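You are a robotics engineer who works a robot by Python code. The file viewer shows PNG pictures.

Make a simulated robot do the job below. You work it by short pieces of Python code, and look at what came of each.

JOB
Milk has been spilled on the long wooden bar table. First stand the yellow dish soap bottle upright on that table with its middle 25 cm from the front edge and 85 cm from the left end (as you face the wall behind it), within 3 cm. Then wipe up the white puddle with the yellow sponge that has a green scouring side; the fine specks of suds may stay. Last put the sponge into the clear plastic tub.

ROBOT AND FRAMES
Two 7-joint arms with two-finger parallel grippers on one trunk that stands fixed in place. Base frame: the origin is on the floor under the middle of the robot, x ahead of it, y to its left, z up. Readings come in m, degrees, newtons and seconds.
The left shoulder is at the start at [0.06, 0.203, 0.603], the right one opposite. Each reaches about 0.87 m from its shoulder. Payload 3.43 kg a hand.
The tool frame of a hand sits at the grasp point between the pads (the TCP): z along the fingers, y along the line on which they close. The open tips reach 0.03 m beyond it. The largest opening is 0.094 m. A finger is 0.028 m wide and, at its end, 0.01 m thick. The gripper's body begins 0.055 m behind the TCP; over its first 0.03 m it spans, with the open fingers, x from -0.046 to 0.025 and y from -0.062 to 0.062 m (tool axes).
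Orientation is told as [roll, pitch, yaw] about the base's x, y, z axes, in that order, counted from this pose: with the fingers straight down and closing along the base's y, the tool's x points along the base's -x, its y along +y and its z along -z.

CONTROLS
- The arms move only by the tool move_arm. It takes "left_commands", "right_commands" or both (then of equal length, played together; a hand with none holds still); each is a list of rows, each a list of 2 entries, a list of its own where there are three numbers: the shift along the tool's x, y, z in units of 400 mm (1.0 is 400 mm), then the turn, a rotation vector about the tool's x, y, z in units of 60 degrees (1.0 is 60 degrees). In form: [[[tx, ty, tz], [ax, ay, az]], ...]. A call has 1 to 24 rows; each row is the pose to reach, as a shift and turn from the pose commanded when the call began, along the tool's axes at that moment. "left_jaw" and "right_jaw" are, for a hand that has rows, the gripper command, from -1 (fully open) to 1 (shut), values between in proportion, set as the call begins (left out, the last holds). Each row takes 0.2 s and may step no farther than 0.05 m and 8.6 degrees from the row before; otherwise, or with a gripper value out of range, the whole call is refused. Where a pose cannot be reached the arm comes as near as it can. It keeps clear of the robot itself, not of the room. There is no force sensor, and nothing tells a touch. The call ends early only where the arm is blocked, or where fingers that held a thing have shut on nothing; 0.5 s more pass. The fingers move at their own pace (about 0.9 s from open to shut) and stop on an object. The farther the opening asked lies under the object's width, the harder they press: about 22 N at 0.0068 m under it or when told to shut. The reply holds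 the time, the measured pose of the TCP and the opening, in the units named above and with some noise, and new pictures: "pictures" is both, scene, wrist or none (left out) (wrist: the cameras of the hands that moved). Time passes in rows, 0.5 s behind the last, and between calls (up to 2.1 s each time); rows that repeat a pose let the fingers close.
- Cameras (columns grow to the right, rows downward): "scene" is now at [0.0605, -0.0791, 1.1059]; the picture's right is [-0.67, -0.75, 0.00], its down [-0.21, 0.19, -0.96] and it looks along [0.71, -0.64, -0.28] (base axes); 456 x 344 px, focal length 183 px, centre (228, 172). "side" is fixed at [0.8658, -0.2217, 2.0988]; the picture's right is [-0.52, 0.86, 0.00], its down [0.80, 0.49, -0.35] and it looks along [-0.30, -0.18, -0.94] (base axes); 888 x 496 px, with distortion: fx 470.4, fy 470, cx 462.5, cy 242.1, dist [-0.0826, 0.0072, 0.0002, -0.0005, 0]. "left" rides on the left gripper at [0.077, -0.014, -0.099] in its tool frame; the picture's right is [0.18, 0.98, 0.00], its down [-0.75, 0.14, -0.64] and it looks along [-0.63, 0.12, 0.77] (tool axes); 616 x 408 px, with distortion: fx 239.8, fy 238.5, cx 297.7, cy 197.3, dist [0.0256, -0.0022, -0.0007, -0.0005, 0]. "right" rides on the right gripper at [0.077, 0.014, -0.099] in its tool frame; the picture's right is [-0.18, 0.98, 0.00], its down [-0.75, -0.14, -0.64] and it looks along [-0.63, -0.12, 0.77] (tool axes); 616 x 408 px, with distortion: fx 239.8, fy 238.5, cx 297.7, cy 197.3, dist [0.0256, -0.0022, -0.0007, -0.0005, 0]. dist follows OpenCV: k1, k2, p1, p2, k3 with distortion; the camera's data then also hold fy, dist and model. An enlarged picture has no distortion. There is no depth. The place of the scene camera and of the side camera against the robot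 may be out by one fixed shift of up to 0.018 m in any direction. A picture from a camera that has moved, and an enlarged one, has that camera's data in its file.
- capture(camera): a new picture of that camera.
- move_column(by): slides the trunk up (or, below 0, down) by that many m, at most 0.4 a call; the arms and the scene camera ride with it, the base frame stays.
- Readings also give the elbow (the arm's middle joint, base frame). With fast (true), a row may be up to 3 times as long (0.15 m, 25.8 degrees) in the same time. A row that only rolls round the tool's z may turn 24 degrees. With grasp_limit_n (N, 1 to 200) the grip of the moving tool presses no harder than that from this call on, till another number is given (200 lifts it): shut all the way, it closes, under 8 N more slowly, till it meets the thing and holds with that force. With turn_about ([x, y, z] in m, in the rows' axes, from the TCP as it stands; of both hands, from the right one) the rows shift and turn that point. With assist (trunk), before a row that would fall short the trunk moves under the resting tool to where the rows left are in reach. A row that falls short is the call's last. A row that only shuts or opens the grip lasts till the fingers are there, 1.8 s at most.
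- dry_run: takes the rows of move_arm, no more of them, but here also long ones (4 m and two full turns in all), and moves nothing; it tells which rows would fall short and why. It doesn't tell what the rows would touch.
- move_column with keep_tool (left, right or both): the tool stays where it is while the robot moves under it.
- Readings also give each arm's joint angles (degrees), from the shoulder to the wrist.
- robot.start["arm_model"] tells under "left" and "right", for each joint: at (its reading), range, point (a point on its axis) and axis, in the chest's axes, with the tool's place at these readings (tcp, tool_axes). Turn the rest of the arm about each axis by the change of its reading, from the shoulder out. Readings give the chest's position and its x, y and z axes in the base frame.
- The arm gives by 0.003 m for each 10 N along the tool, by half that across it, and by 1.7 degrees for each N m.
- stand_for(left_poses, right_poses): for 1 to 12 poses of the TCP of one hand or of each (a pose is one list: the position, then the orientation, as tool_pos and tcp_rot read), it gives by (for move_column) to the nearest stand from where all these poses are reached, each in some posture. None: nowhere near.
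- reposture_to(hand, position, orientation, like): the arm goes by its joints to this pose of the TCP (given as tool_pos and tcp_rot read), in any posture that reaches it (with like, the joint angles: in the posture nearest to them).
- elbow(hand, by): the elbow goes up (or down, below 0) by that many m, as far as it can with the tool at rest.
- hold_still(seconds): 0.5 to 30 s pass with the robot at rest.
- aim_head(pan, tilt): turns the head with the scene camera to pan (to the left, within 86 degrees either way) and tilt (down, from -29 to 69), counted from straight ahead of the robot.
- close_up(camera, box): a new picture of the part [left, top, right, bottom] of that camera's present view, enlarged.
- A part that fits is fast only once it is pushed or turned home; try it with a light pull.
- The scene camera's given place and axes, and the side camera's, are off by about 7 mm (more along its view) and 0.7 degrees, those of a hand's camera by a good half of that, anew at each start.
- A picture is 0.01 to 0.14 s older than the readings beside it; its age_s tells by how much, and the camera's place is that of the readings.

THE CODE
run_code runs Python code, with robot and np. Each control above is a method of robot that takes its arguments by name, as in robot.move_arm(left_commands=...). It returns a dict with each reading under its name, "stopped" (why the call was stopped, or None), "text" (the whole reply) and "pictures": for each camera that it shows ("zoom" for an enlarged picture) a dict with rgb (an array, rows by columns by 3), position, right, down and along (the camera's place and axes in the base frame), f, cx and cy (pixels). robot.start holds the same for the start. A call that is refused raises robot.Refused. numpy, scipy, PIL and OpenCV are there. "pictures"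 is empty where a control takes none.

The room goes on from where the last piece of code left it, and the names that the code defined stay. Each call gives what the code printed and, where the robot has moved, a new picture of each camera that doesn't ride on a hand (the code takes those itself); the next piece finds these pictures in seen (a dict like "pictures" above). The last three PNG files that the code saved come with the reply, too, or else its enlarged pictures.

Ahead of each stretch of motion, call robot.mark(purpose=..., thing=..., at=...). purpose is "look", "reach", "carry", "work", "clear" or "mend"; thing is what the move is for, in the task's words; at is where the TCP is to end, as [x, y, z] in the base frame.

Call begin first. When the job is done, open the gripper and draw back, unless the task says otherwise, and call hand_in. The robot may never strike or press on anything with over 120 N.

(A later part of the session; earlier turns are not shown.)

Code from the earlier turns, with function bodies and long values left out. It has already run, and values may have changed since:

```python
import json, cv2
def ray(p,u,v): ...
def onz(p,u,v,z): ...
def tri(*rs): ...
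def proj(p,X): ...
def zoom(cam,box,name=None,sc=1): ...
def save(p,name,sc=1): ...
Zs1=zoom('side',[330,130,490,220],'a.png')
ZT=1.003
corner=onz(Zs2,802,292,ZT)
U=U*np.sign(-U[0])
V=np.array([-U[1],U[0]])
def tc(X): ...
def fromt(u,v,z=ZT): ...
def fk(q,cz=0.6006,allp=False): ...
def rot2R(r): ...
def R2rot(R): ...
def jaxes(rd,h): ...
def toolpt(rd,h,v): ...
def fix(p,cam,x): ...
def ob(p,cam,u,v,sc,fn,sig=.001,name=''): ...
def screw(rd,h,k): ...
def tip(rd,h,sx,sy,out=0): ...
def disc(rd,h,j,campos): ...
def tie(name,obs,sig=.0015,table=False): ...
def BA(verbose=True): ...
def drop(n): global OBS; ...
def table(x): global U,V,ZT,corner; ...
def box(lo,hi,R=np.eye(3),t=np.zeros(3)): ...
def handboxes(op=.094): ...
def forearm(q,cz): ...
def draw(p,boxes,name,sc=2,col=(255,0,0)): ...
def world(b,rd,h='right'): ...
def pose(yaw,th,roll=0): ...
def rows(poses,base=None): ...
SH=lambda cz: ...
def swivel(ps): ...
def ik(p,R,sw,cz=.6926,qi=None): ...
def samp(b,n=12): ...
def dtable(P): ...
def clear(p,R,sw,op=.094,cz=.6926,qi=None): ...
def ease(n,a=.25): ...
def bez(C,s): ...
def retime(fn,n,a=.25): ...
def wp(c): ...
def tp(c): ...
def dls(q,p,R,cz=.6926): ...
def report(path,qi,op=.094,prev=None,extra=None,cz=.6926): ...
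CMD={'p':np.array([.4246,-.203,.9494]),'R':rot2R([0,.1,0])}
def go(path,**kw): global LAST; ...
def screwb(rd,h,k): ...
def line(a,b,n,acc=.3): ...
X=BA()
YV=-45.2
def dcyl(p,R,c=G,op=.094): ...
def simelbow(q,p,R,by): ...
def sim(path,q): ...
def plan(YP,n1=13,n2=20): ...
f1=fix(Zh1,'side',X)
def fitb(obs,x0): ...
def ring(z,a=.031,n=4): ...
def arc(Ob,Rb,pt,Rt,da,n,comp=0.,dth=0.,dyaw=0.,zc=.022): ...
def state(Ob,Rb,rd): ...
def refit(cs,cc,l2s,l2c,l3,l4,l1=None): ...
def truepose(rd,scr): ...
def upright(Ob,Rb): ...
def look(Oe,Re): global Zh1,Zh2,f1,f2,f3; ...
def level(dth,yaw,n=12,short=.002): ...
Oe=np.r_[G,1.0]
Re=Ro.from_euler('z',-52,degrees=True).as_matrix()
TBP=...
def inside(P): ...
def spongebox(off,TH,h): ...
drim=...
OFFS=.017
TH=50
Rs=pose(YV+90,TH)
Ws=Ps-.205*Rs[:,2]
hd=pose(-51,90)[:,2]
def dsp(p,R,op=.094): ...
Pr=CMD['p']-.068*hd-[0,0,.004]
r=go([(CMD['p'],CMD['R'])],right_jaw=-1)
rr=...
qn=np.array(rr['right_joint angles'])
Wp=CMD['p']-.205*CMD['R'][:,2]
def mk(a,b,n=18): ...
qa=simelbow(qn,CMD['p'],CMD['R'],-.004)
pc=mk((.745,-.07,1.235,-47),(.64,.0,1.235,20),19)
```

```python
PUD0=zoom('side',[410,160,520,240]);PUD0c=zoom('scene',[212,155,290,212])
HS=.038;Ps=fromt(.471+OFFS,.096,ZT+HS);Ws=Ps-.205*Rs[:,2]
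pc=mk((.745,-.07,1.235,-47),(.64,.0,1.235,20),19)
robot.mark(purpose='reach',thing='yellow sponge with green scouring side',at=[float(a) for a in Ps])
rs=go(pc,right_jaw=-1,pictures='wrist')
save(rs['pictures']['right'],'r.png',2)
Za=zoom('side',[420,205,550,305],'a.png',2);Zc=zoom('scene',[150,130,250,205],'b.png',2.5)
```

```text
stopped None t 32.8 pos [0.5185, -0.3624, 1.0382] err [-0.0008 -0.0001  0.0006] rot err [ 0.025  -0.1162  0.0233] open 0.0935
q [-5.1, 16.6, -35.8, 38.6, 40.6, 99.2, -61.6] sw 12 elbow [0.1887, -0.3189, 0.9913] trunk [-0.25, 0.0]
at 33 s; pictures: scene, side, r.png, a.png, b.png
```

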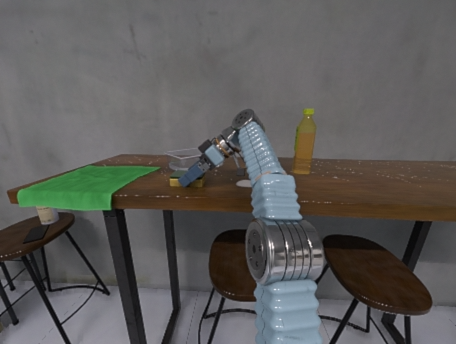

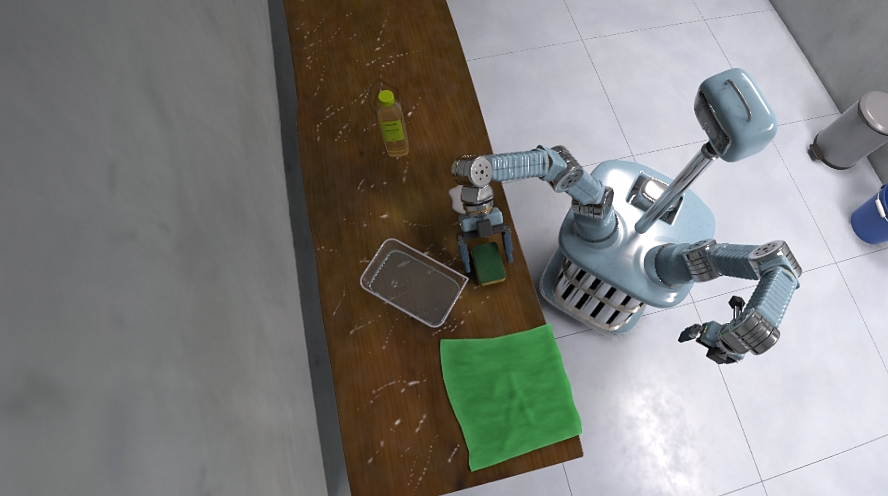

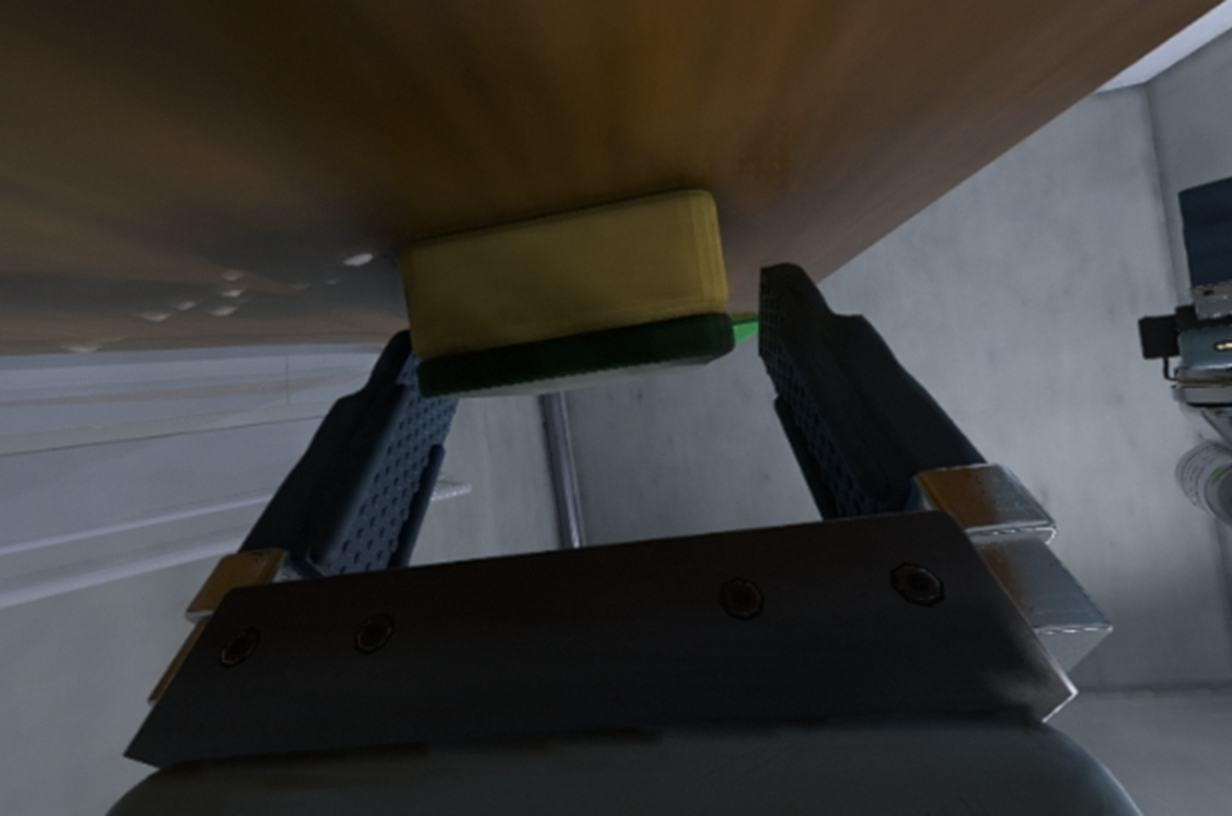

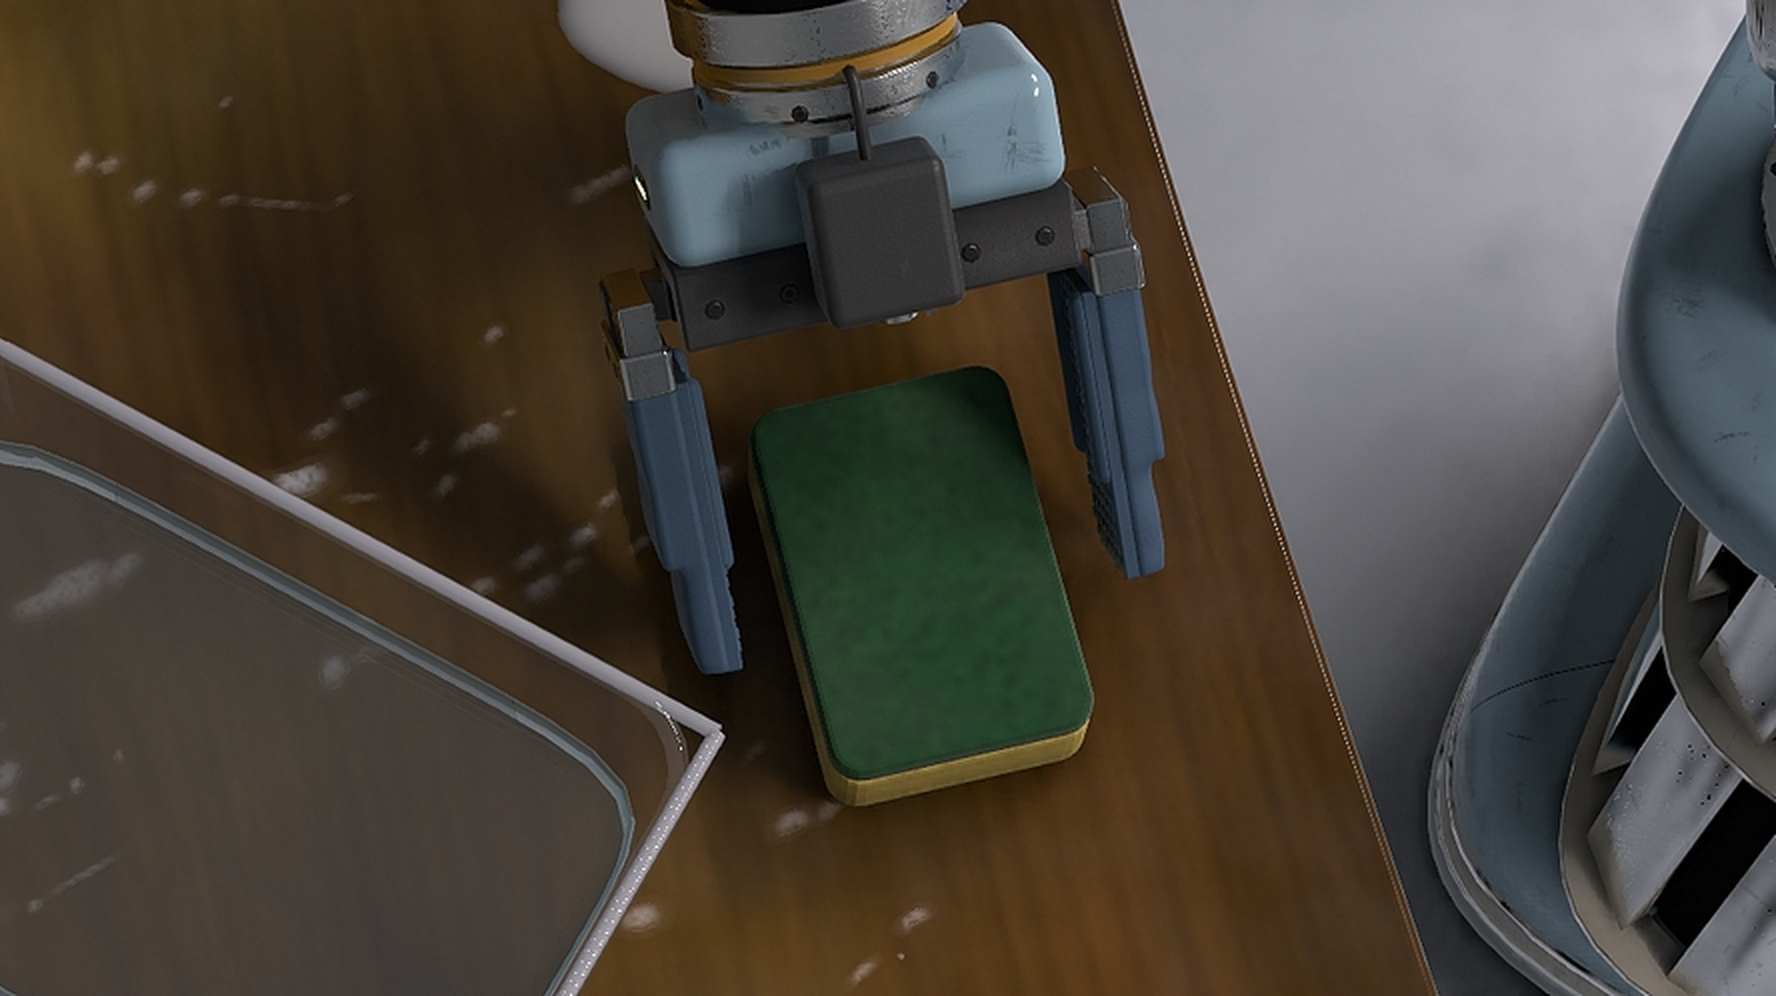

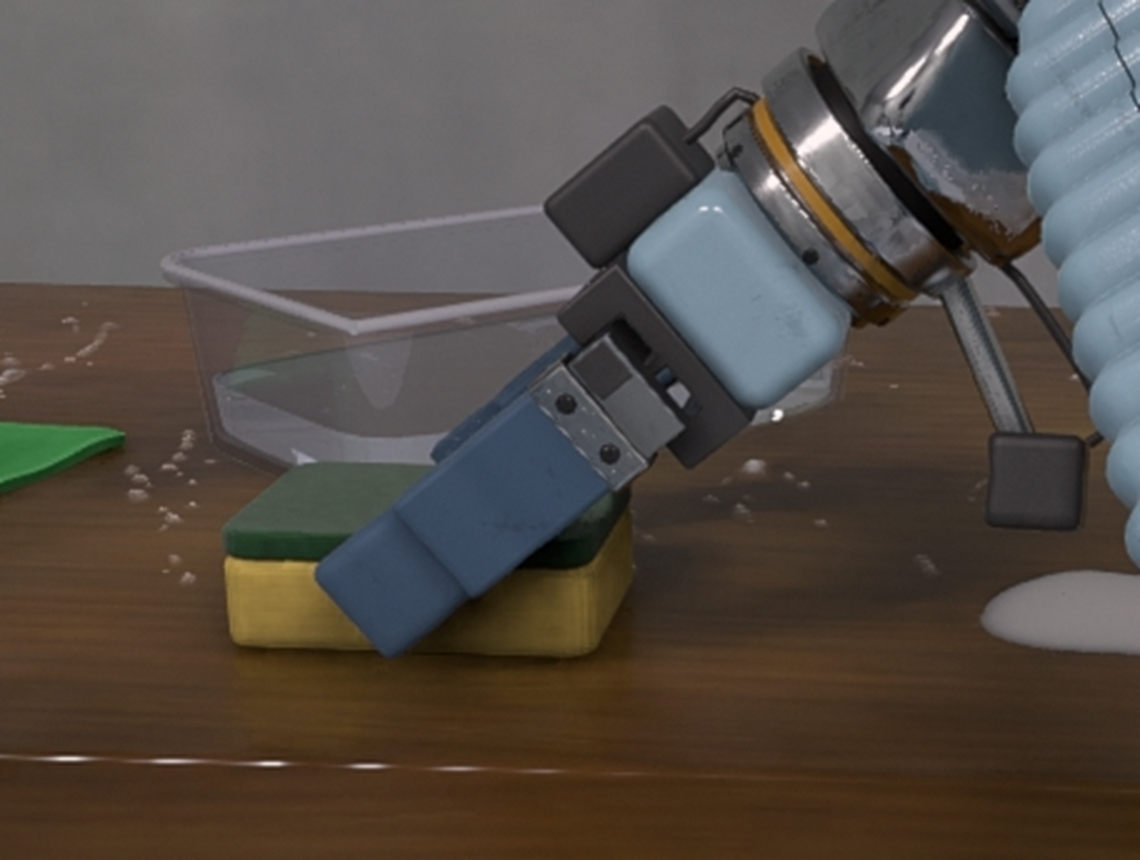

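```python
rs2=go([(Ps,Rs)],right_jaw=1,grasp_limit_n=14,pictures='wrist')
save(rs2['pictures']['right'],'r.png',2)
Za=zoom('side',[420,205,550,305],'a.png',2)
def rect(p,cam,u0=.54,u1=.78,v0=-.01,v1=.23,res=.0004):
    f=fix(p,cam,X);us=np.arange(u0,u1,res);vs=np.arange(v1,v0,-res);uu,vv=np.meshgrid(us,vs)
    P=np.c_[corner[:2]+uu.reshape(-1,1)*U+vv.reshape(-1,1)*V,np.full(uu.size,ZT)]-f['position']
    m=np.stack([P@f['right'],P@f['down']],1)/(P@f['along'])[:,None]*f['f']+[f['cx'],f['cy']]
    return cv2.remap(p['rgb'],m.reshape(*uu.shape,2).astype(np.float32),None,cv2.INTER_LINEAR),uu,vv
ims=[]
for p in(Zs1,PUD0):
    im,uu,vv=rect(p,'side');ims.append(im);m=(im[...,2]>100)&(vv>.02)
    n,lab,stt,_=cv2.connectedComponentsWithStats(m.astype(np.uint8));k=1+np.argmax(stt[1:,4]);m=lab==k
    print('u',uu[m].min(),uu[m].max(),'v',vv[m].min(),vv[m].max(),'area cm2',m.sum()*.04**2)
save(np.concatenate(ims,1),'b.png')
```

```text
stopped None t 35.5 pos [0.5172, -0.3623, 1.0394] err [-0.0021  0.      0.0018] rot err [ 0.1917 -0.3737  0.0463] open 0.0399
q [-5.1, 16.4, -35.6, 38.7, 40.7, 99.0, -61.6] sw 12 elbow [0.1879, -0.3231, 0.9948] trunk [-0.25, 0.0]
u 0.6115999999999921 0.7043999999999819 v 0.07439999999999555 0.1531999999999978 area cm2 49.7248
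u 0.6179999999999914 0.7047999999999819 v 0.08039999999999572 0.1423999999999975 area cm2 42.9072
at 36 s; pictures: scene, side, r.png, a.png, b.png
```

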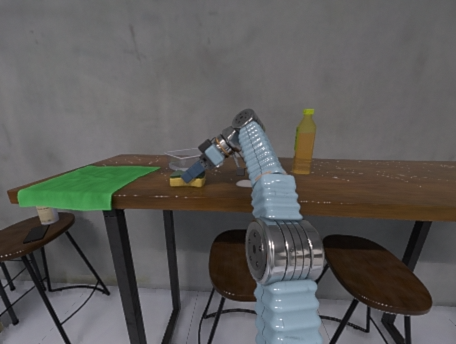

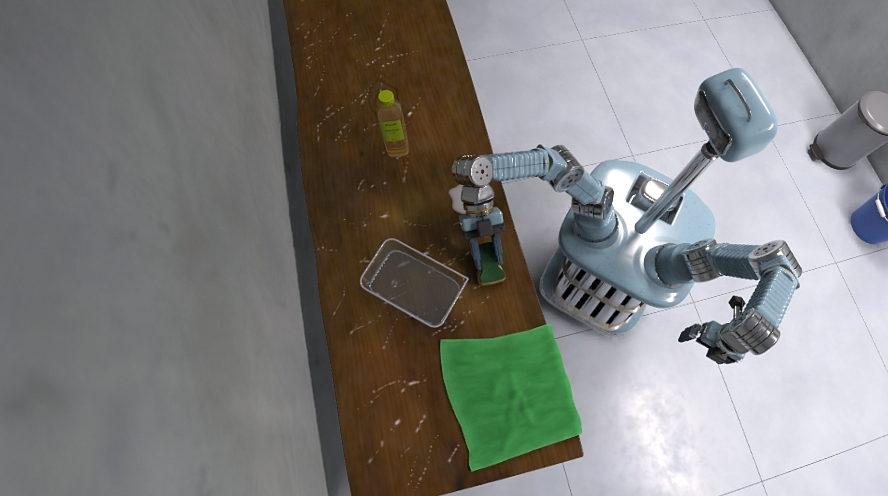

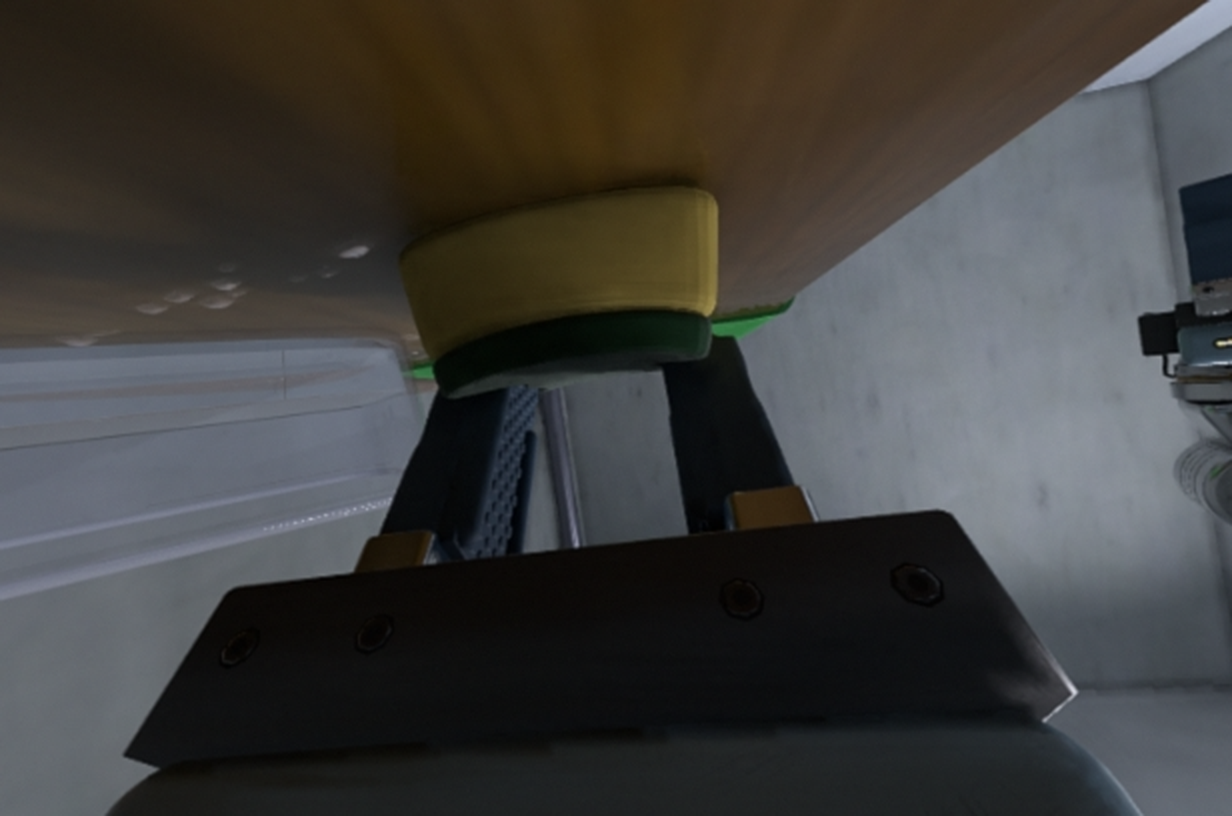

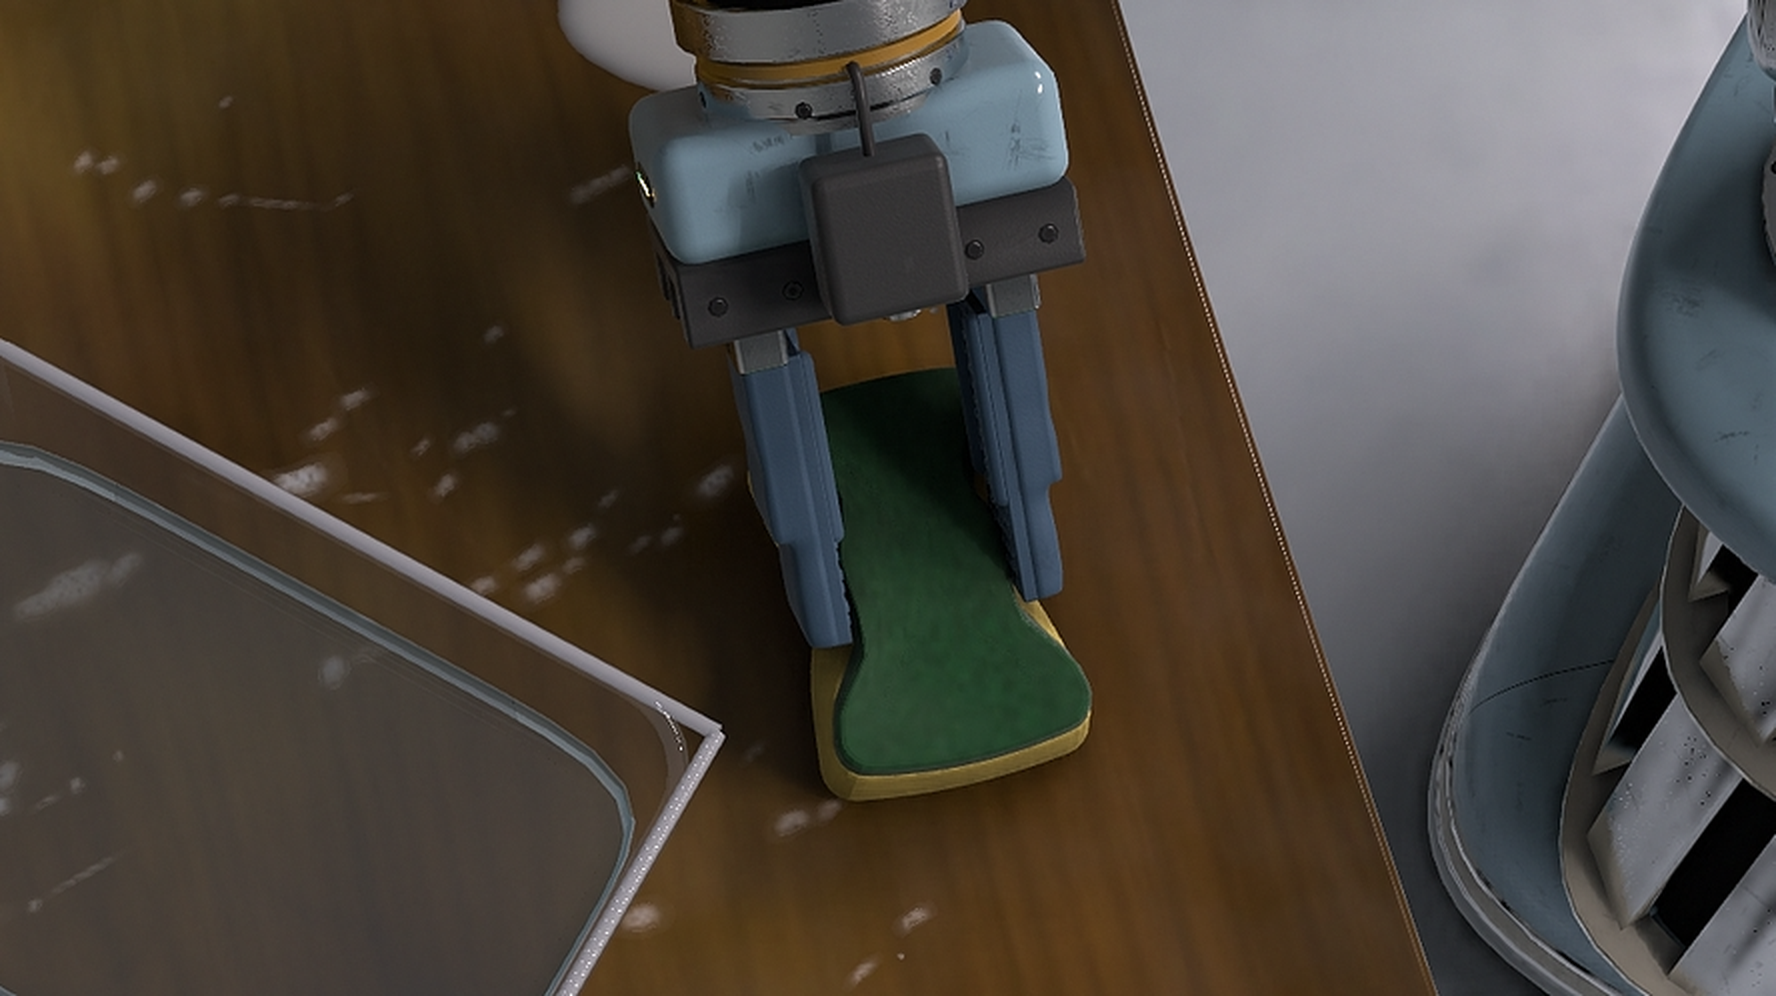

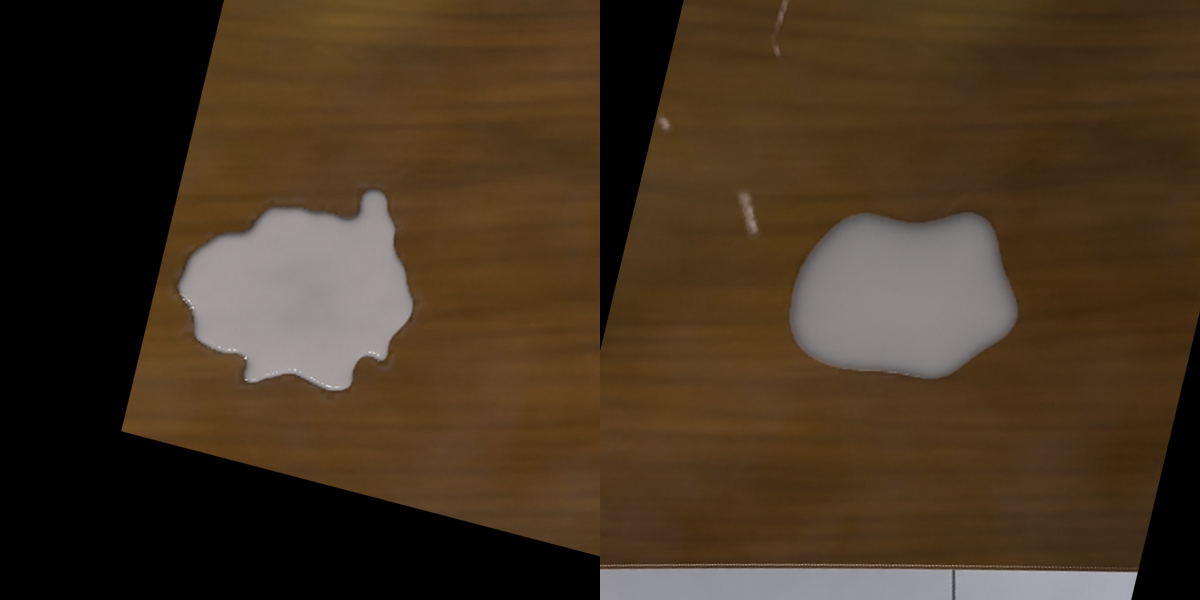

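```python
qn=np.array(rs2['right_joint angles'])
SB=spongebox(OFFS,TH,HS)
def spp(c):
    u,v,dz,yaw=c[:4];R=pose(yaw,TH);return fromt(u,v,ZT+HS+dz)-OFFS*pose(yaw,90)[:,2],R
def dsptub(p,R):
    P=samp(SB,10)@R.T+p;return np.linalg.norm(P[:,None]-TBP[None],axis=2).min()
ex=lambda p,R,q:'bot %.3f rim %.3f sp-tub %.3f'%(dcyl(p,R,op=.04),drim(p,R,.04)[1],dsptub(p,R))
PRESS=-.003
C4=[[.471,.096,0,YV+90],[.478,.085,.04,YV+80],[.55,.10,.045,YV+5],[.562,.114,.01,YV],[.568,.114,PRESS,YV]]
pd_=retime(lambda s:spp(bez(C4,s)),16,.22)
q=report(pd_,qn,op=.04,extra=ex);print()
w1=[spp([.568+(.752-.568)*s,.114,PRESS,YV]) for s in ease(24,.1)]
q=report(w1[3::4],q,op=.04,prev=pd_[-1],extra=ex)
print(robot.dry_run(right_commands=rows(pd_+w1[3::4]))['text'])
```

```text
[ 0.518 -0.362  1.042] [ -6.  16. -36.  39.  40.  99. -60.] e0.000 sw12 f1 0.012 fa 0.068 d 0.647 step 0.005 1.4 bot 0.197 rim 0.044 sp-tub 0.035
[ 0.514 -0.362  1.048] [ -9.  14. -37.  41.  36.  96. -57.] e0.000 sw15 f1 0.018 fa 0.079 d 0.644 step 0.007 3.4 bot 0.204 rim 0.044 sp-tub 0.030
[ 0.509 -0.364  1.054] [-15.  11. -38.  45.  30.  91. -53.] e0.000 sw19 f1 0.025 fa 0.092 d 0.638 step 0.008 5.4 bot 0.216 rim 0.047 sp-tub 0.024
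[ 0.503 -0.366  1.06 ] [-21.   6. -38.  50.  21.  84. -45.] e0.000 sw26 f1 0.030 fa 0.106 d 0.629 step 0.008 7.0 bot 0.235 rim 0.053 sp-tub 0.024
[ 0.498 -0.37   1.063] [-27.   2. -37.  55.  10.  78. -36.] e0.000 sw32 f1 0.034 fa 0.117 d 0.620 step 0.007 7.1 bot 0.256 rim 0.060 sp-tub 0.029
[ 0.493 -0.373  1.066] [-31.  -1. -34.  58.  -1.  74. -26.] e0.000 sw38 f1 0.036 fa 0.125 d 0.612 step 0.006 7.1 bot 0.279 rim 0.068 sp-tub 0.036
[ 0.488 -0.376  1.068] [-33.  -3. -31.  61. -11.  72. -16.] e0.000 sw43 f1 0.038 fa 0.133 d 0.605 step 0.006 7.1 bot 0.291 rim 0.076 sp-tub 0.043
[ 0.484 -0.38   1.068] [-34.  -5. -27.  64. -21.  70.  -6.] e0.000 sw45 f1 0.039 fa 0.140 d 0.599 step 0.006 7.1 bot 0.298 rim 0.082 sp-tub 0.049
[ 0.48  -0.384  1.068] [-34.  -6. -24.  66. -29.  70.   4.] e0.000 sw46 f1 0.039 fa 0.146 d 0.593 step 0.006 7.1 bot 0.304 rim 0.082 sp-tub 0.050
[ 0.477 -0.389  1.067] [-33.  -6. -21.  68. -37.  71.  13.] e0.000 sw46 f1 0.038 fa 0.152 d 0.589 step 0.006 7.1 bot 0.304 rim 0.082 sp-tub 0.051
[ 0.474 -0.394  1.066] [-33.  -6. -19.  69. -44.  73.  22.] e0.000 sw46 f1 0.036 fa 0.157 d 0.585 step 0.006 7.1 bot 0.302 rim 0.083 sp-tub 0.053
[ 0.471 -0.399  1.062] [-32.  -5. -17.  70. -50.  75.  30.] e0.000 sw44 f1 0.033 fa 0.160 d 0.582 step 0.007 7.1 bot 0.301 rim 0.085 sp-tub 0.057
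[ 0.468 -0.405  1.057] [-32.  -5. -16.  71. -55.  77.  37.] e0.000 sw43 f1 0.028 fa 0.160 d 0.580 step 0.008 6.9 bot 0.296 rim 0.087 sp-tub 0.061
[ 0.466 -0.411  1.05 ] [-31.  -4. -16.  72. -58.  79.  43.] e0.000 sw41 f1 0.021 fa 0.154 d 0.576 step 0.009 5.4 bot 0.288 rim 0.090 sp-tub 0.066
[ 0.465 -0.416  1.042] [-31.  -4. -16.  74. -60.  79.  47.] e0.000 sw40 f1 0.012 fa 0.147 d 0.571 step 0.010 3.4 bot 0.281 rim 0.094 sp-tub 0.072
[ 0.463 -0.419  1.035] [-31.  -5. -16.  76. -60.  79.  48.] e0.000 sw40 f1 0.005 fa 0.141 d 0.565 step 0.008 0.7 bot 0.278 rim 0.098 sp-tub 0.076

[ 0.446 -0.437  1.035] [-30.  -8. -17.  78. -61.  78.  46.] e0.000 sw44 f1 0.005 fa 0.142 d 0.560 step 0.025 0.0 bot 0.256 rim 0.115 sp-tub 0.093
[ 0.422 -0.461  1.035] [-30. -12. -17.  80. -61.  78.  44.] e0.000 sw49 f1 0.005 fa 0.142 d 0.554 step 0.034 0.0 bot 0.227 rim 0.138 sp-tub 0.116
[ 0.398 -0.484  1.035] [-29. -16. -18.  81. -61.  78.  41.] e0.000 sw54 f1 0.005 fa 0.142 d 0.551 step 0.034 0.0 bot 0.199 rim 0.162 sp-tub 0.140
[ 0.374 -0.508  1.035] [-29. -19. -19.  81. -61.  78.  37.] e0.000 sw59 f1 0.005 fa 0.141 d 0.549 step 0.034 0.0 bot 0.173 rim 0.187 sp-tub 0.164
[ 0.35  -0.532  1.035] [-28. -22. -21.  81. -61.  78.  34.] e0.000 sw64 f1 0.005 fa 0.141 d 0.550 step 0.034 0.0 bot 0.151 rim 0.211 sp-tub 0.189
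[ 0.333 -0.549  1.035] [-28. -24. -22.  80. -61.  78.  31.] e0.000 sw68 f1 0.005 fa 0.141 d 0.552 step 0.025 0.0 bot 0.138 rim 0.229 sp-tub 0.206
every row is in reach
at 36 s; pictures: scene, side
```

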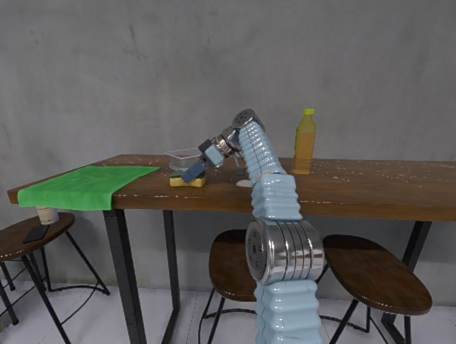

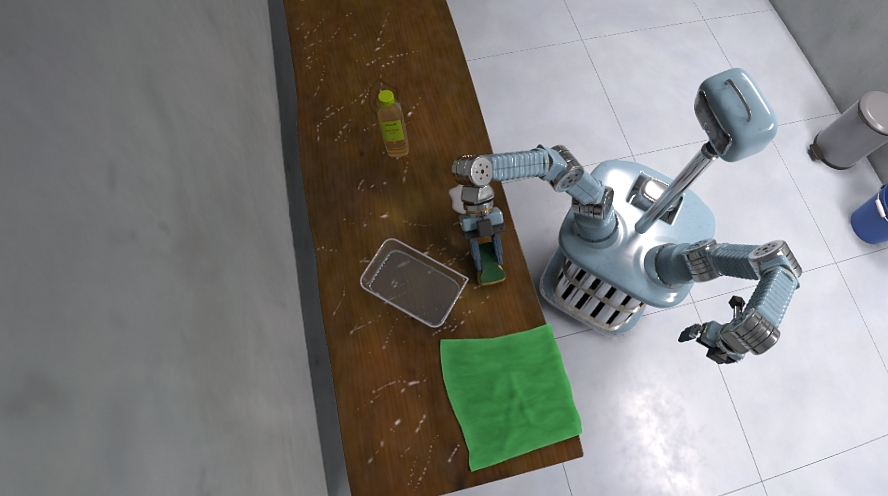

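```python
robot.mark(purpose='carry',thing='yellow sponge with green scouring side',at=[float(a) for a in pd_[-1][0]])
rd1=go(pd_,pictures='wrist')
def look2(r):
    global Za,Zc
    save(np.rot90(robot.capture(camera='right')['pictures']['right']['rgb'],2).copy(),'r.png',2)
    Za=zoom('side',[390,145,550,260],'a.png',2);Zc=zoom('scene',[185,135,310,229],'b.png',2.5)
look2(rd1)
```

```text
stopped None t 39.1 pos [0.4611, -0.4159, 1.04] err [-0.0021  0.0035  0.0054] rot err [-0.0411 -0.6698  0.2382] open 0.0285
q [-34.1, -5.0, -18.6, 75.7, -61.0, 79.0, 48.2] sw 41 elbow [0.0709, -0.3263, 1.0154] trunk [-0.25, 0.0]
at 39 s; pictures: scene, side, r.png, a.png, b.png
```

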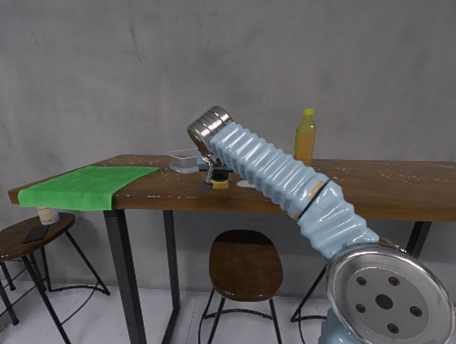

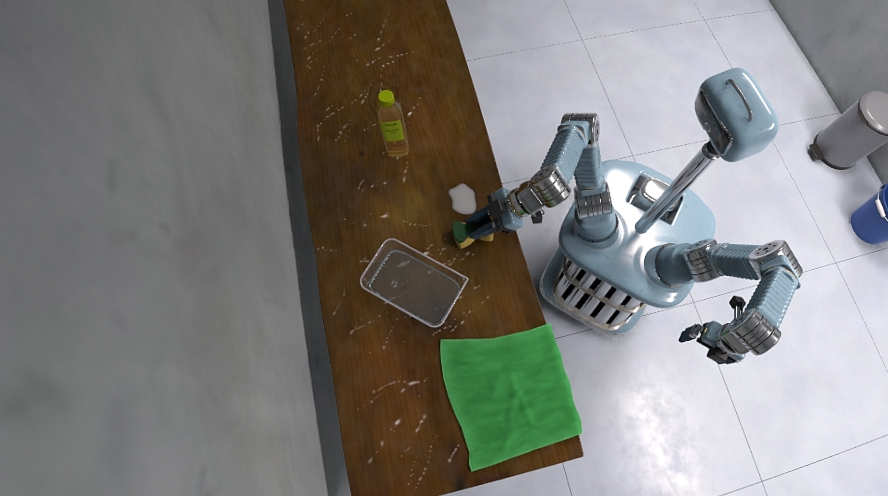

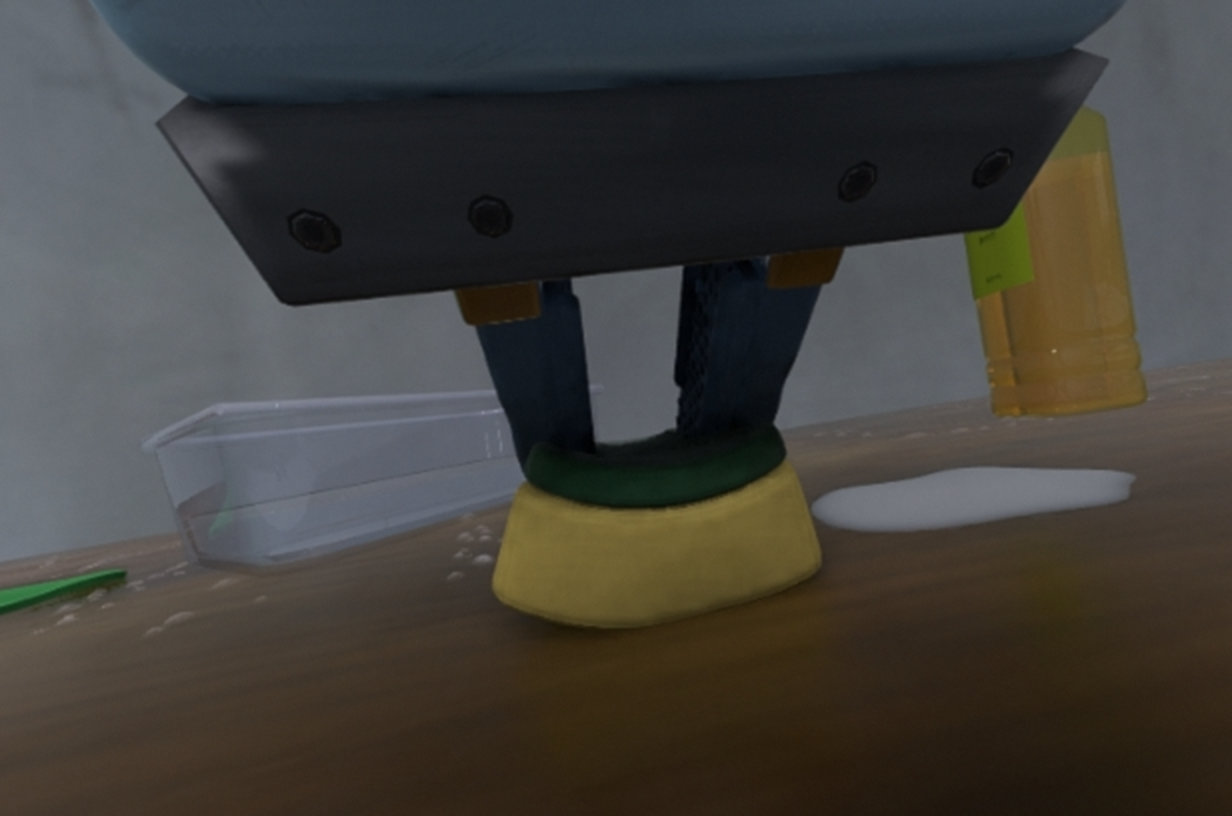

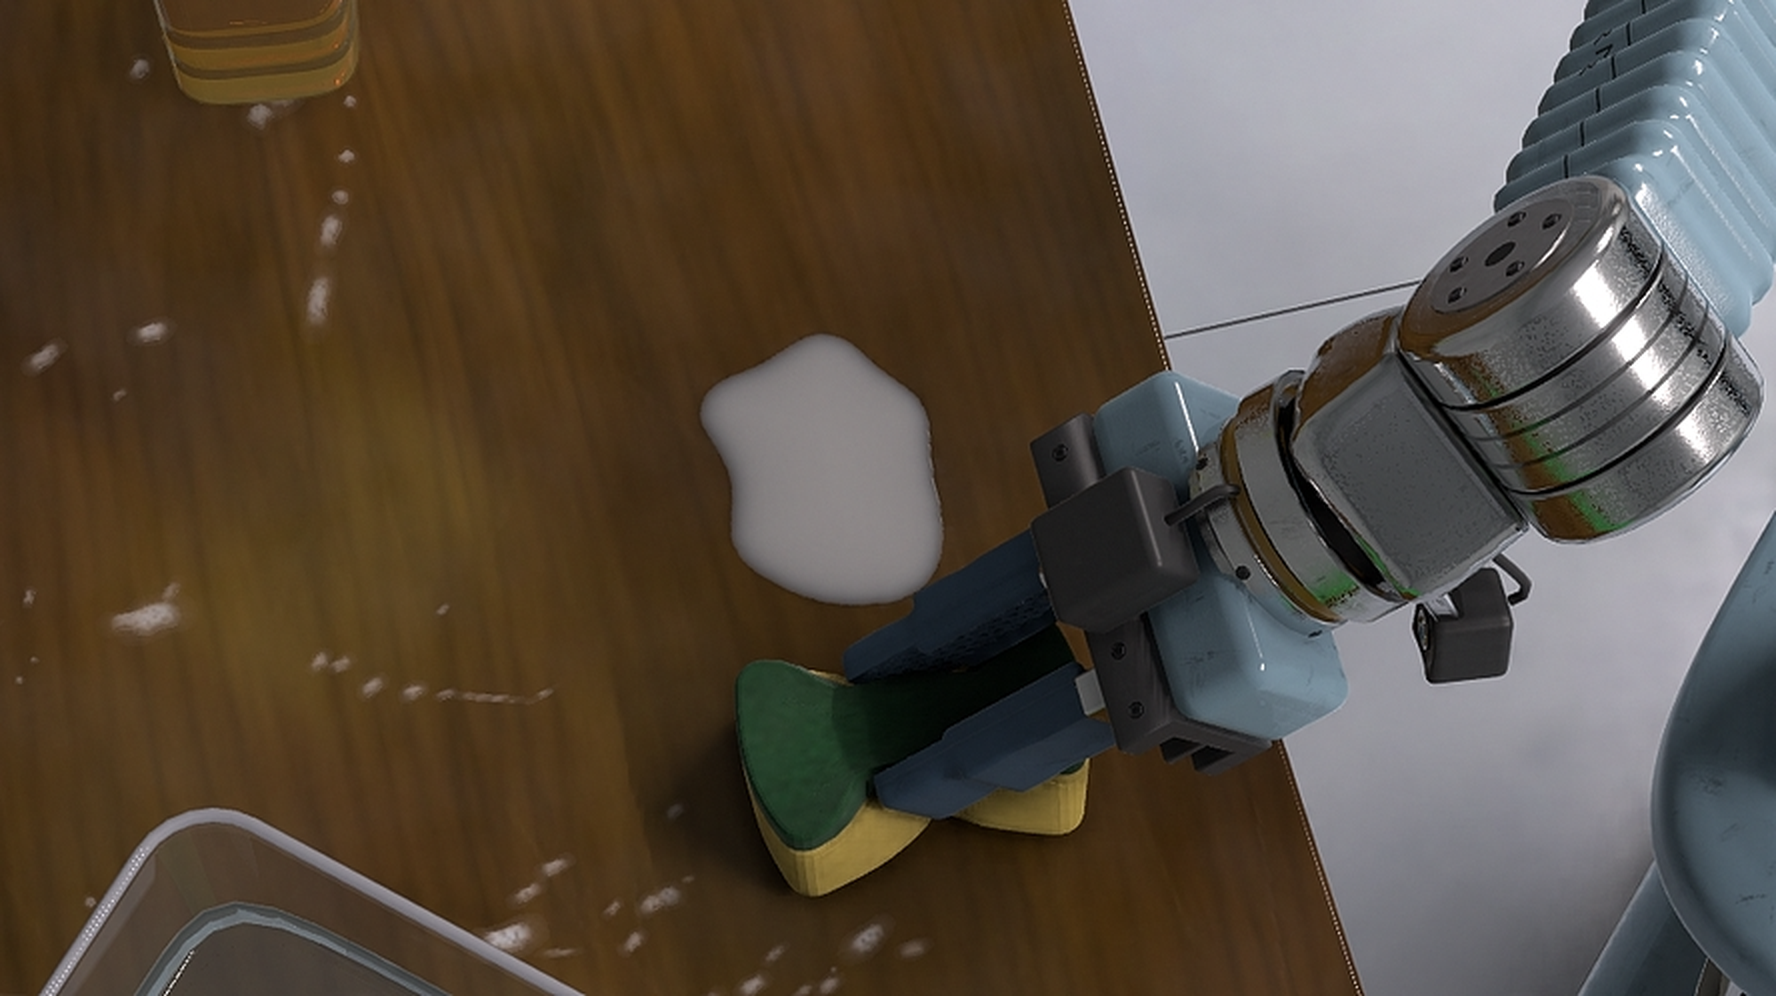

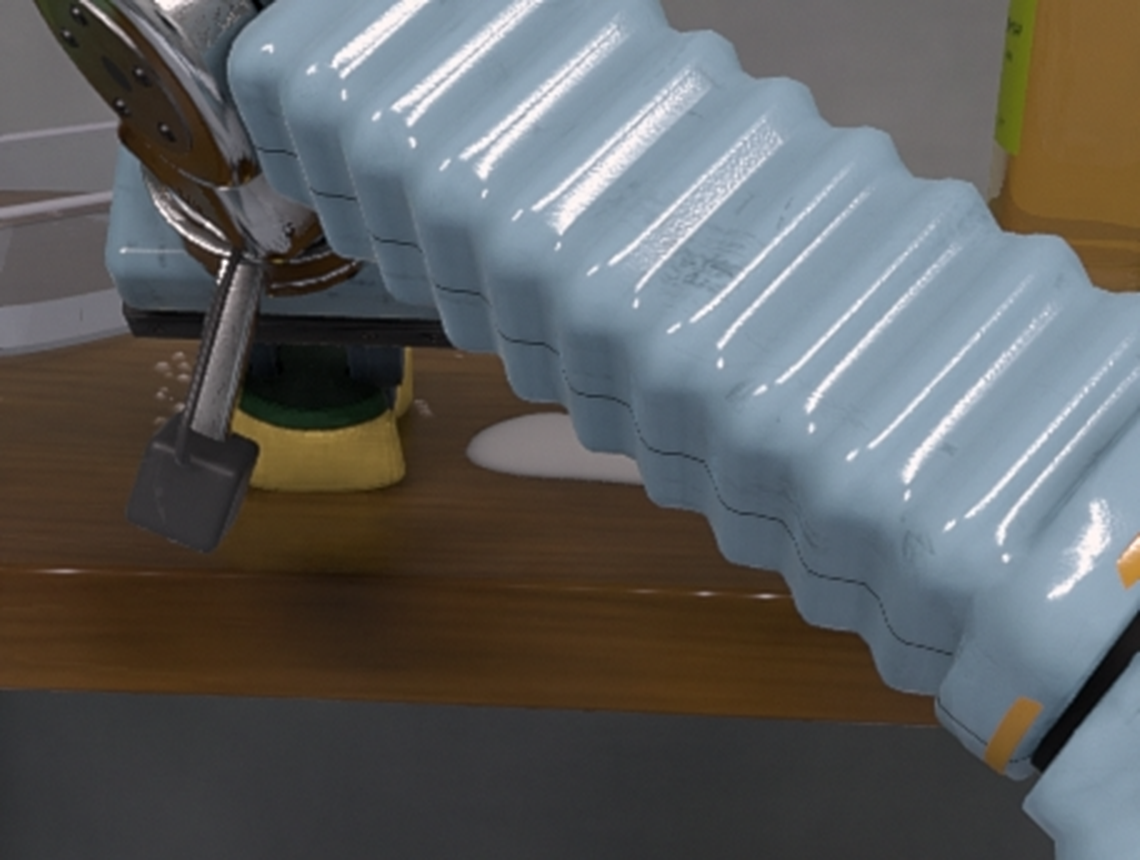

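```python
JW=1-2*.043/.094
w1=[spp([.568+(.752-.568)*s,.115,PRESS,YV]) for s in ease(24,.12)]
robot.mark(purpose='work',thing='white puddle of milk',at=[float(a) for a in w1[-1][0]])
rw1=go(w1,right_jaw=JW)
look2(rw1)
```

```text
stopped None t 44.3 pos [0.3327, -0.5465, 1.0365] err [-0.0006  0.0032  0.0019] rot err [ 0.0551 -0.4845 -0.2394] open 0.0453
q [-31.8, -24.8, -22.5, 80.4, -63.2, 79.5, 32.4] sw 71 elbow [-0.0267, -0.3821, 0.9758] trunk [-0.25, 0.0]
at 44 s; pictures: scene, side, r.png, a.png, b.png
```

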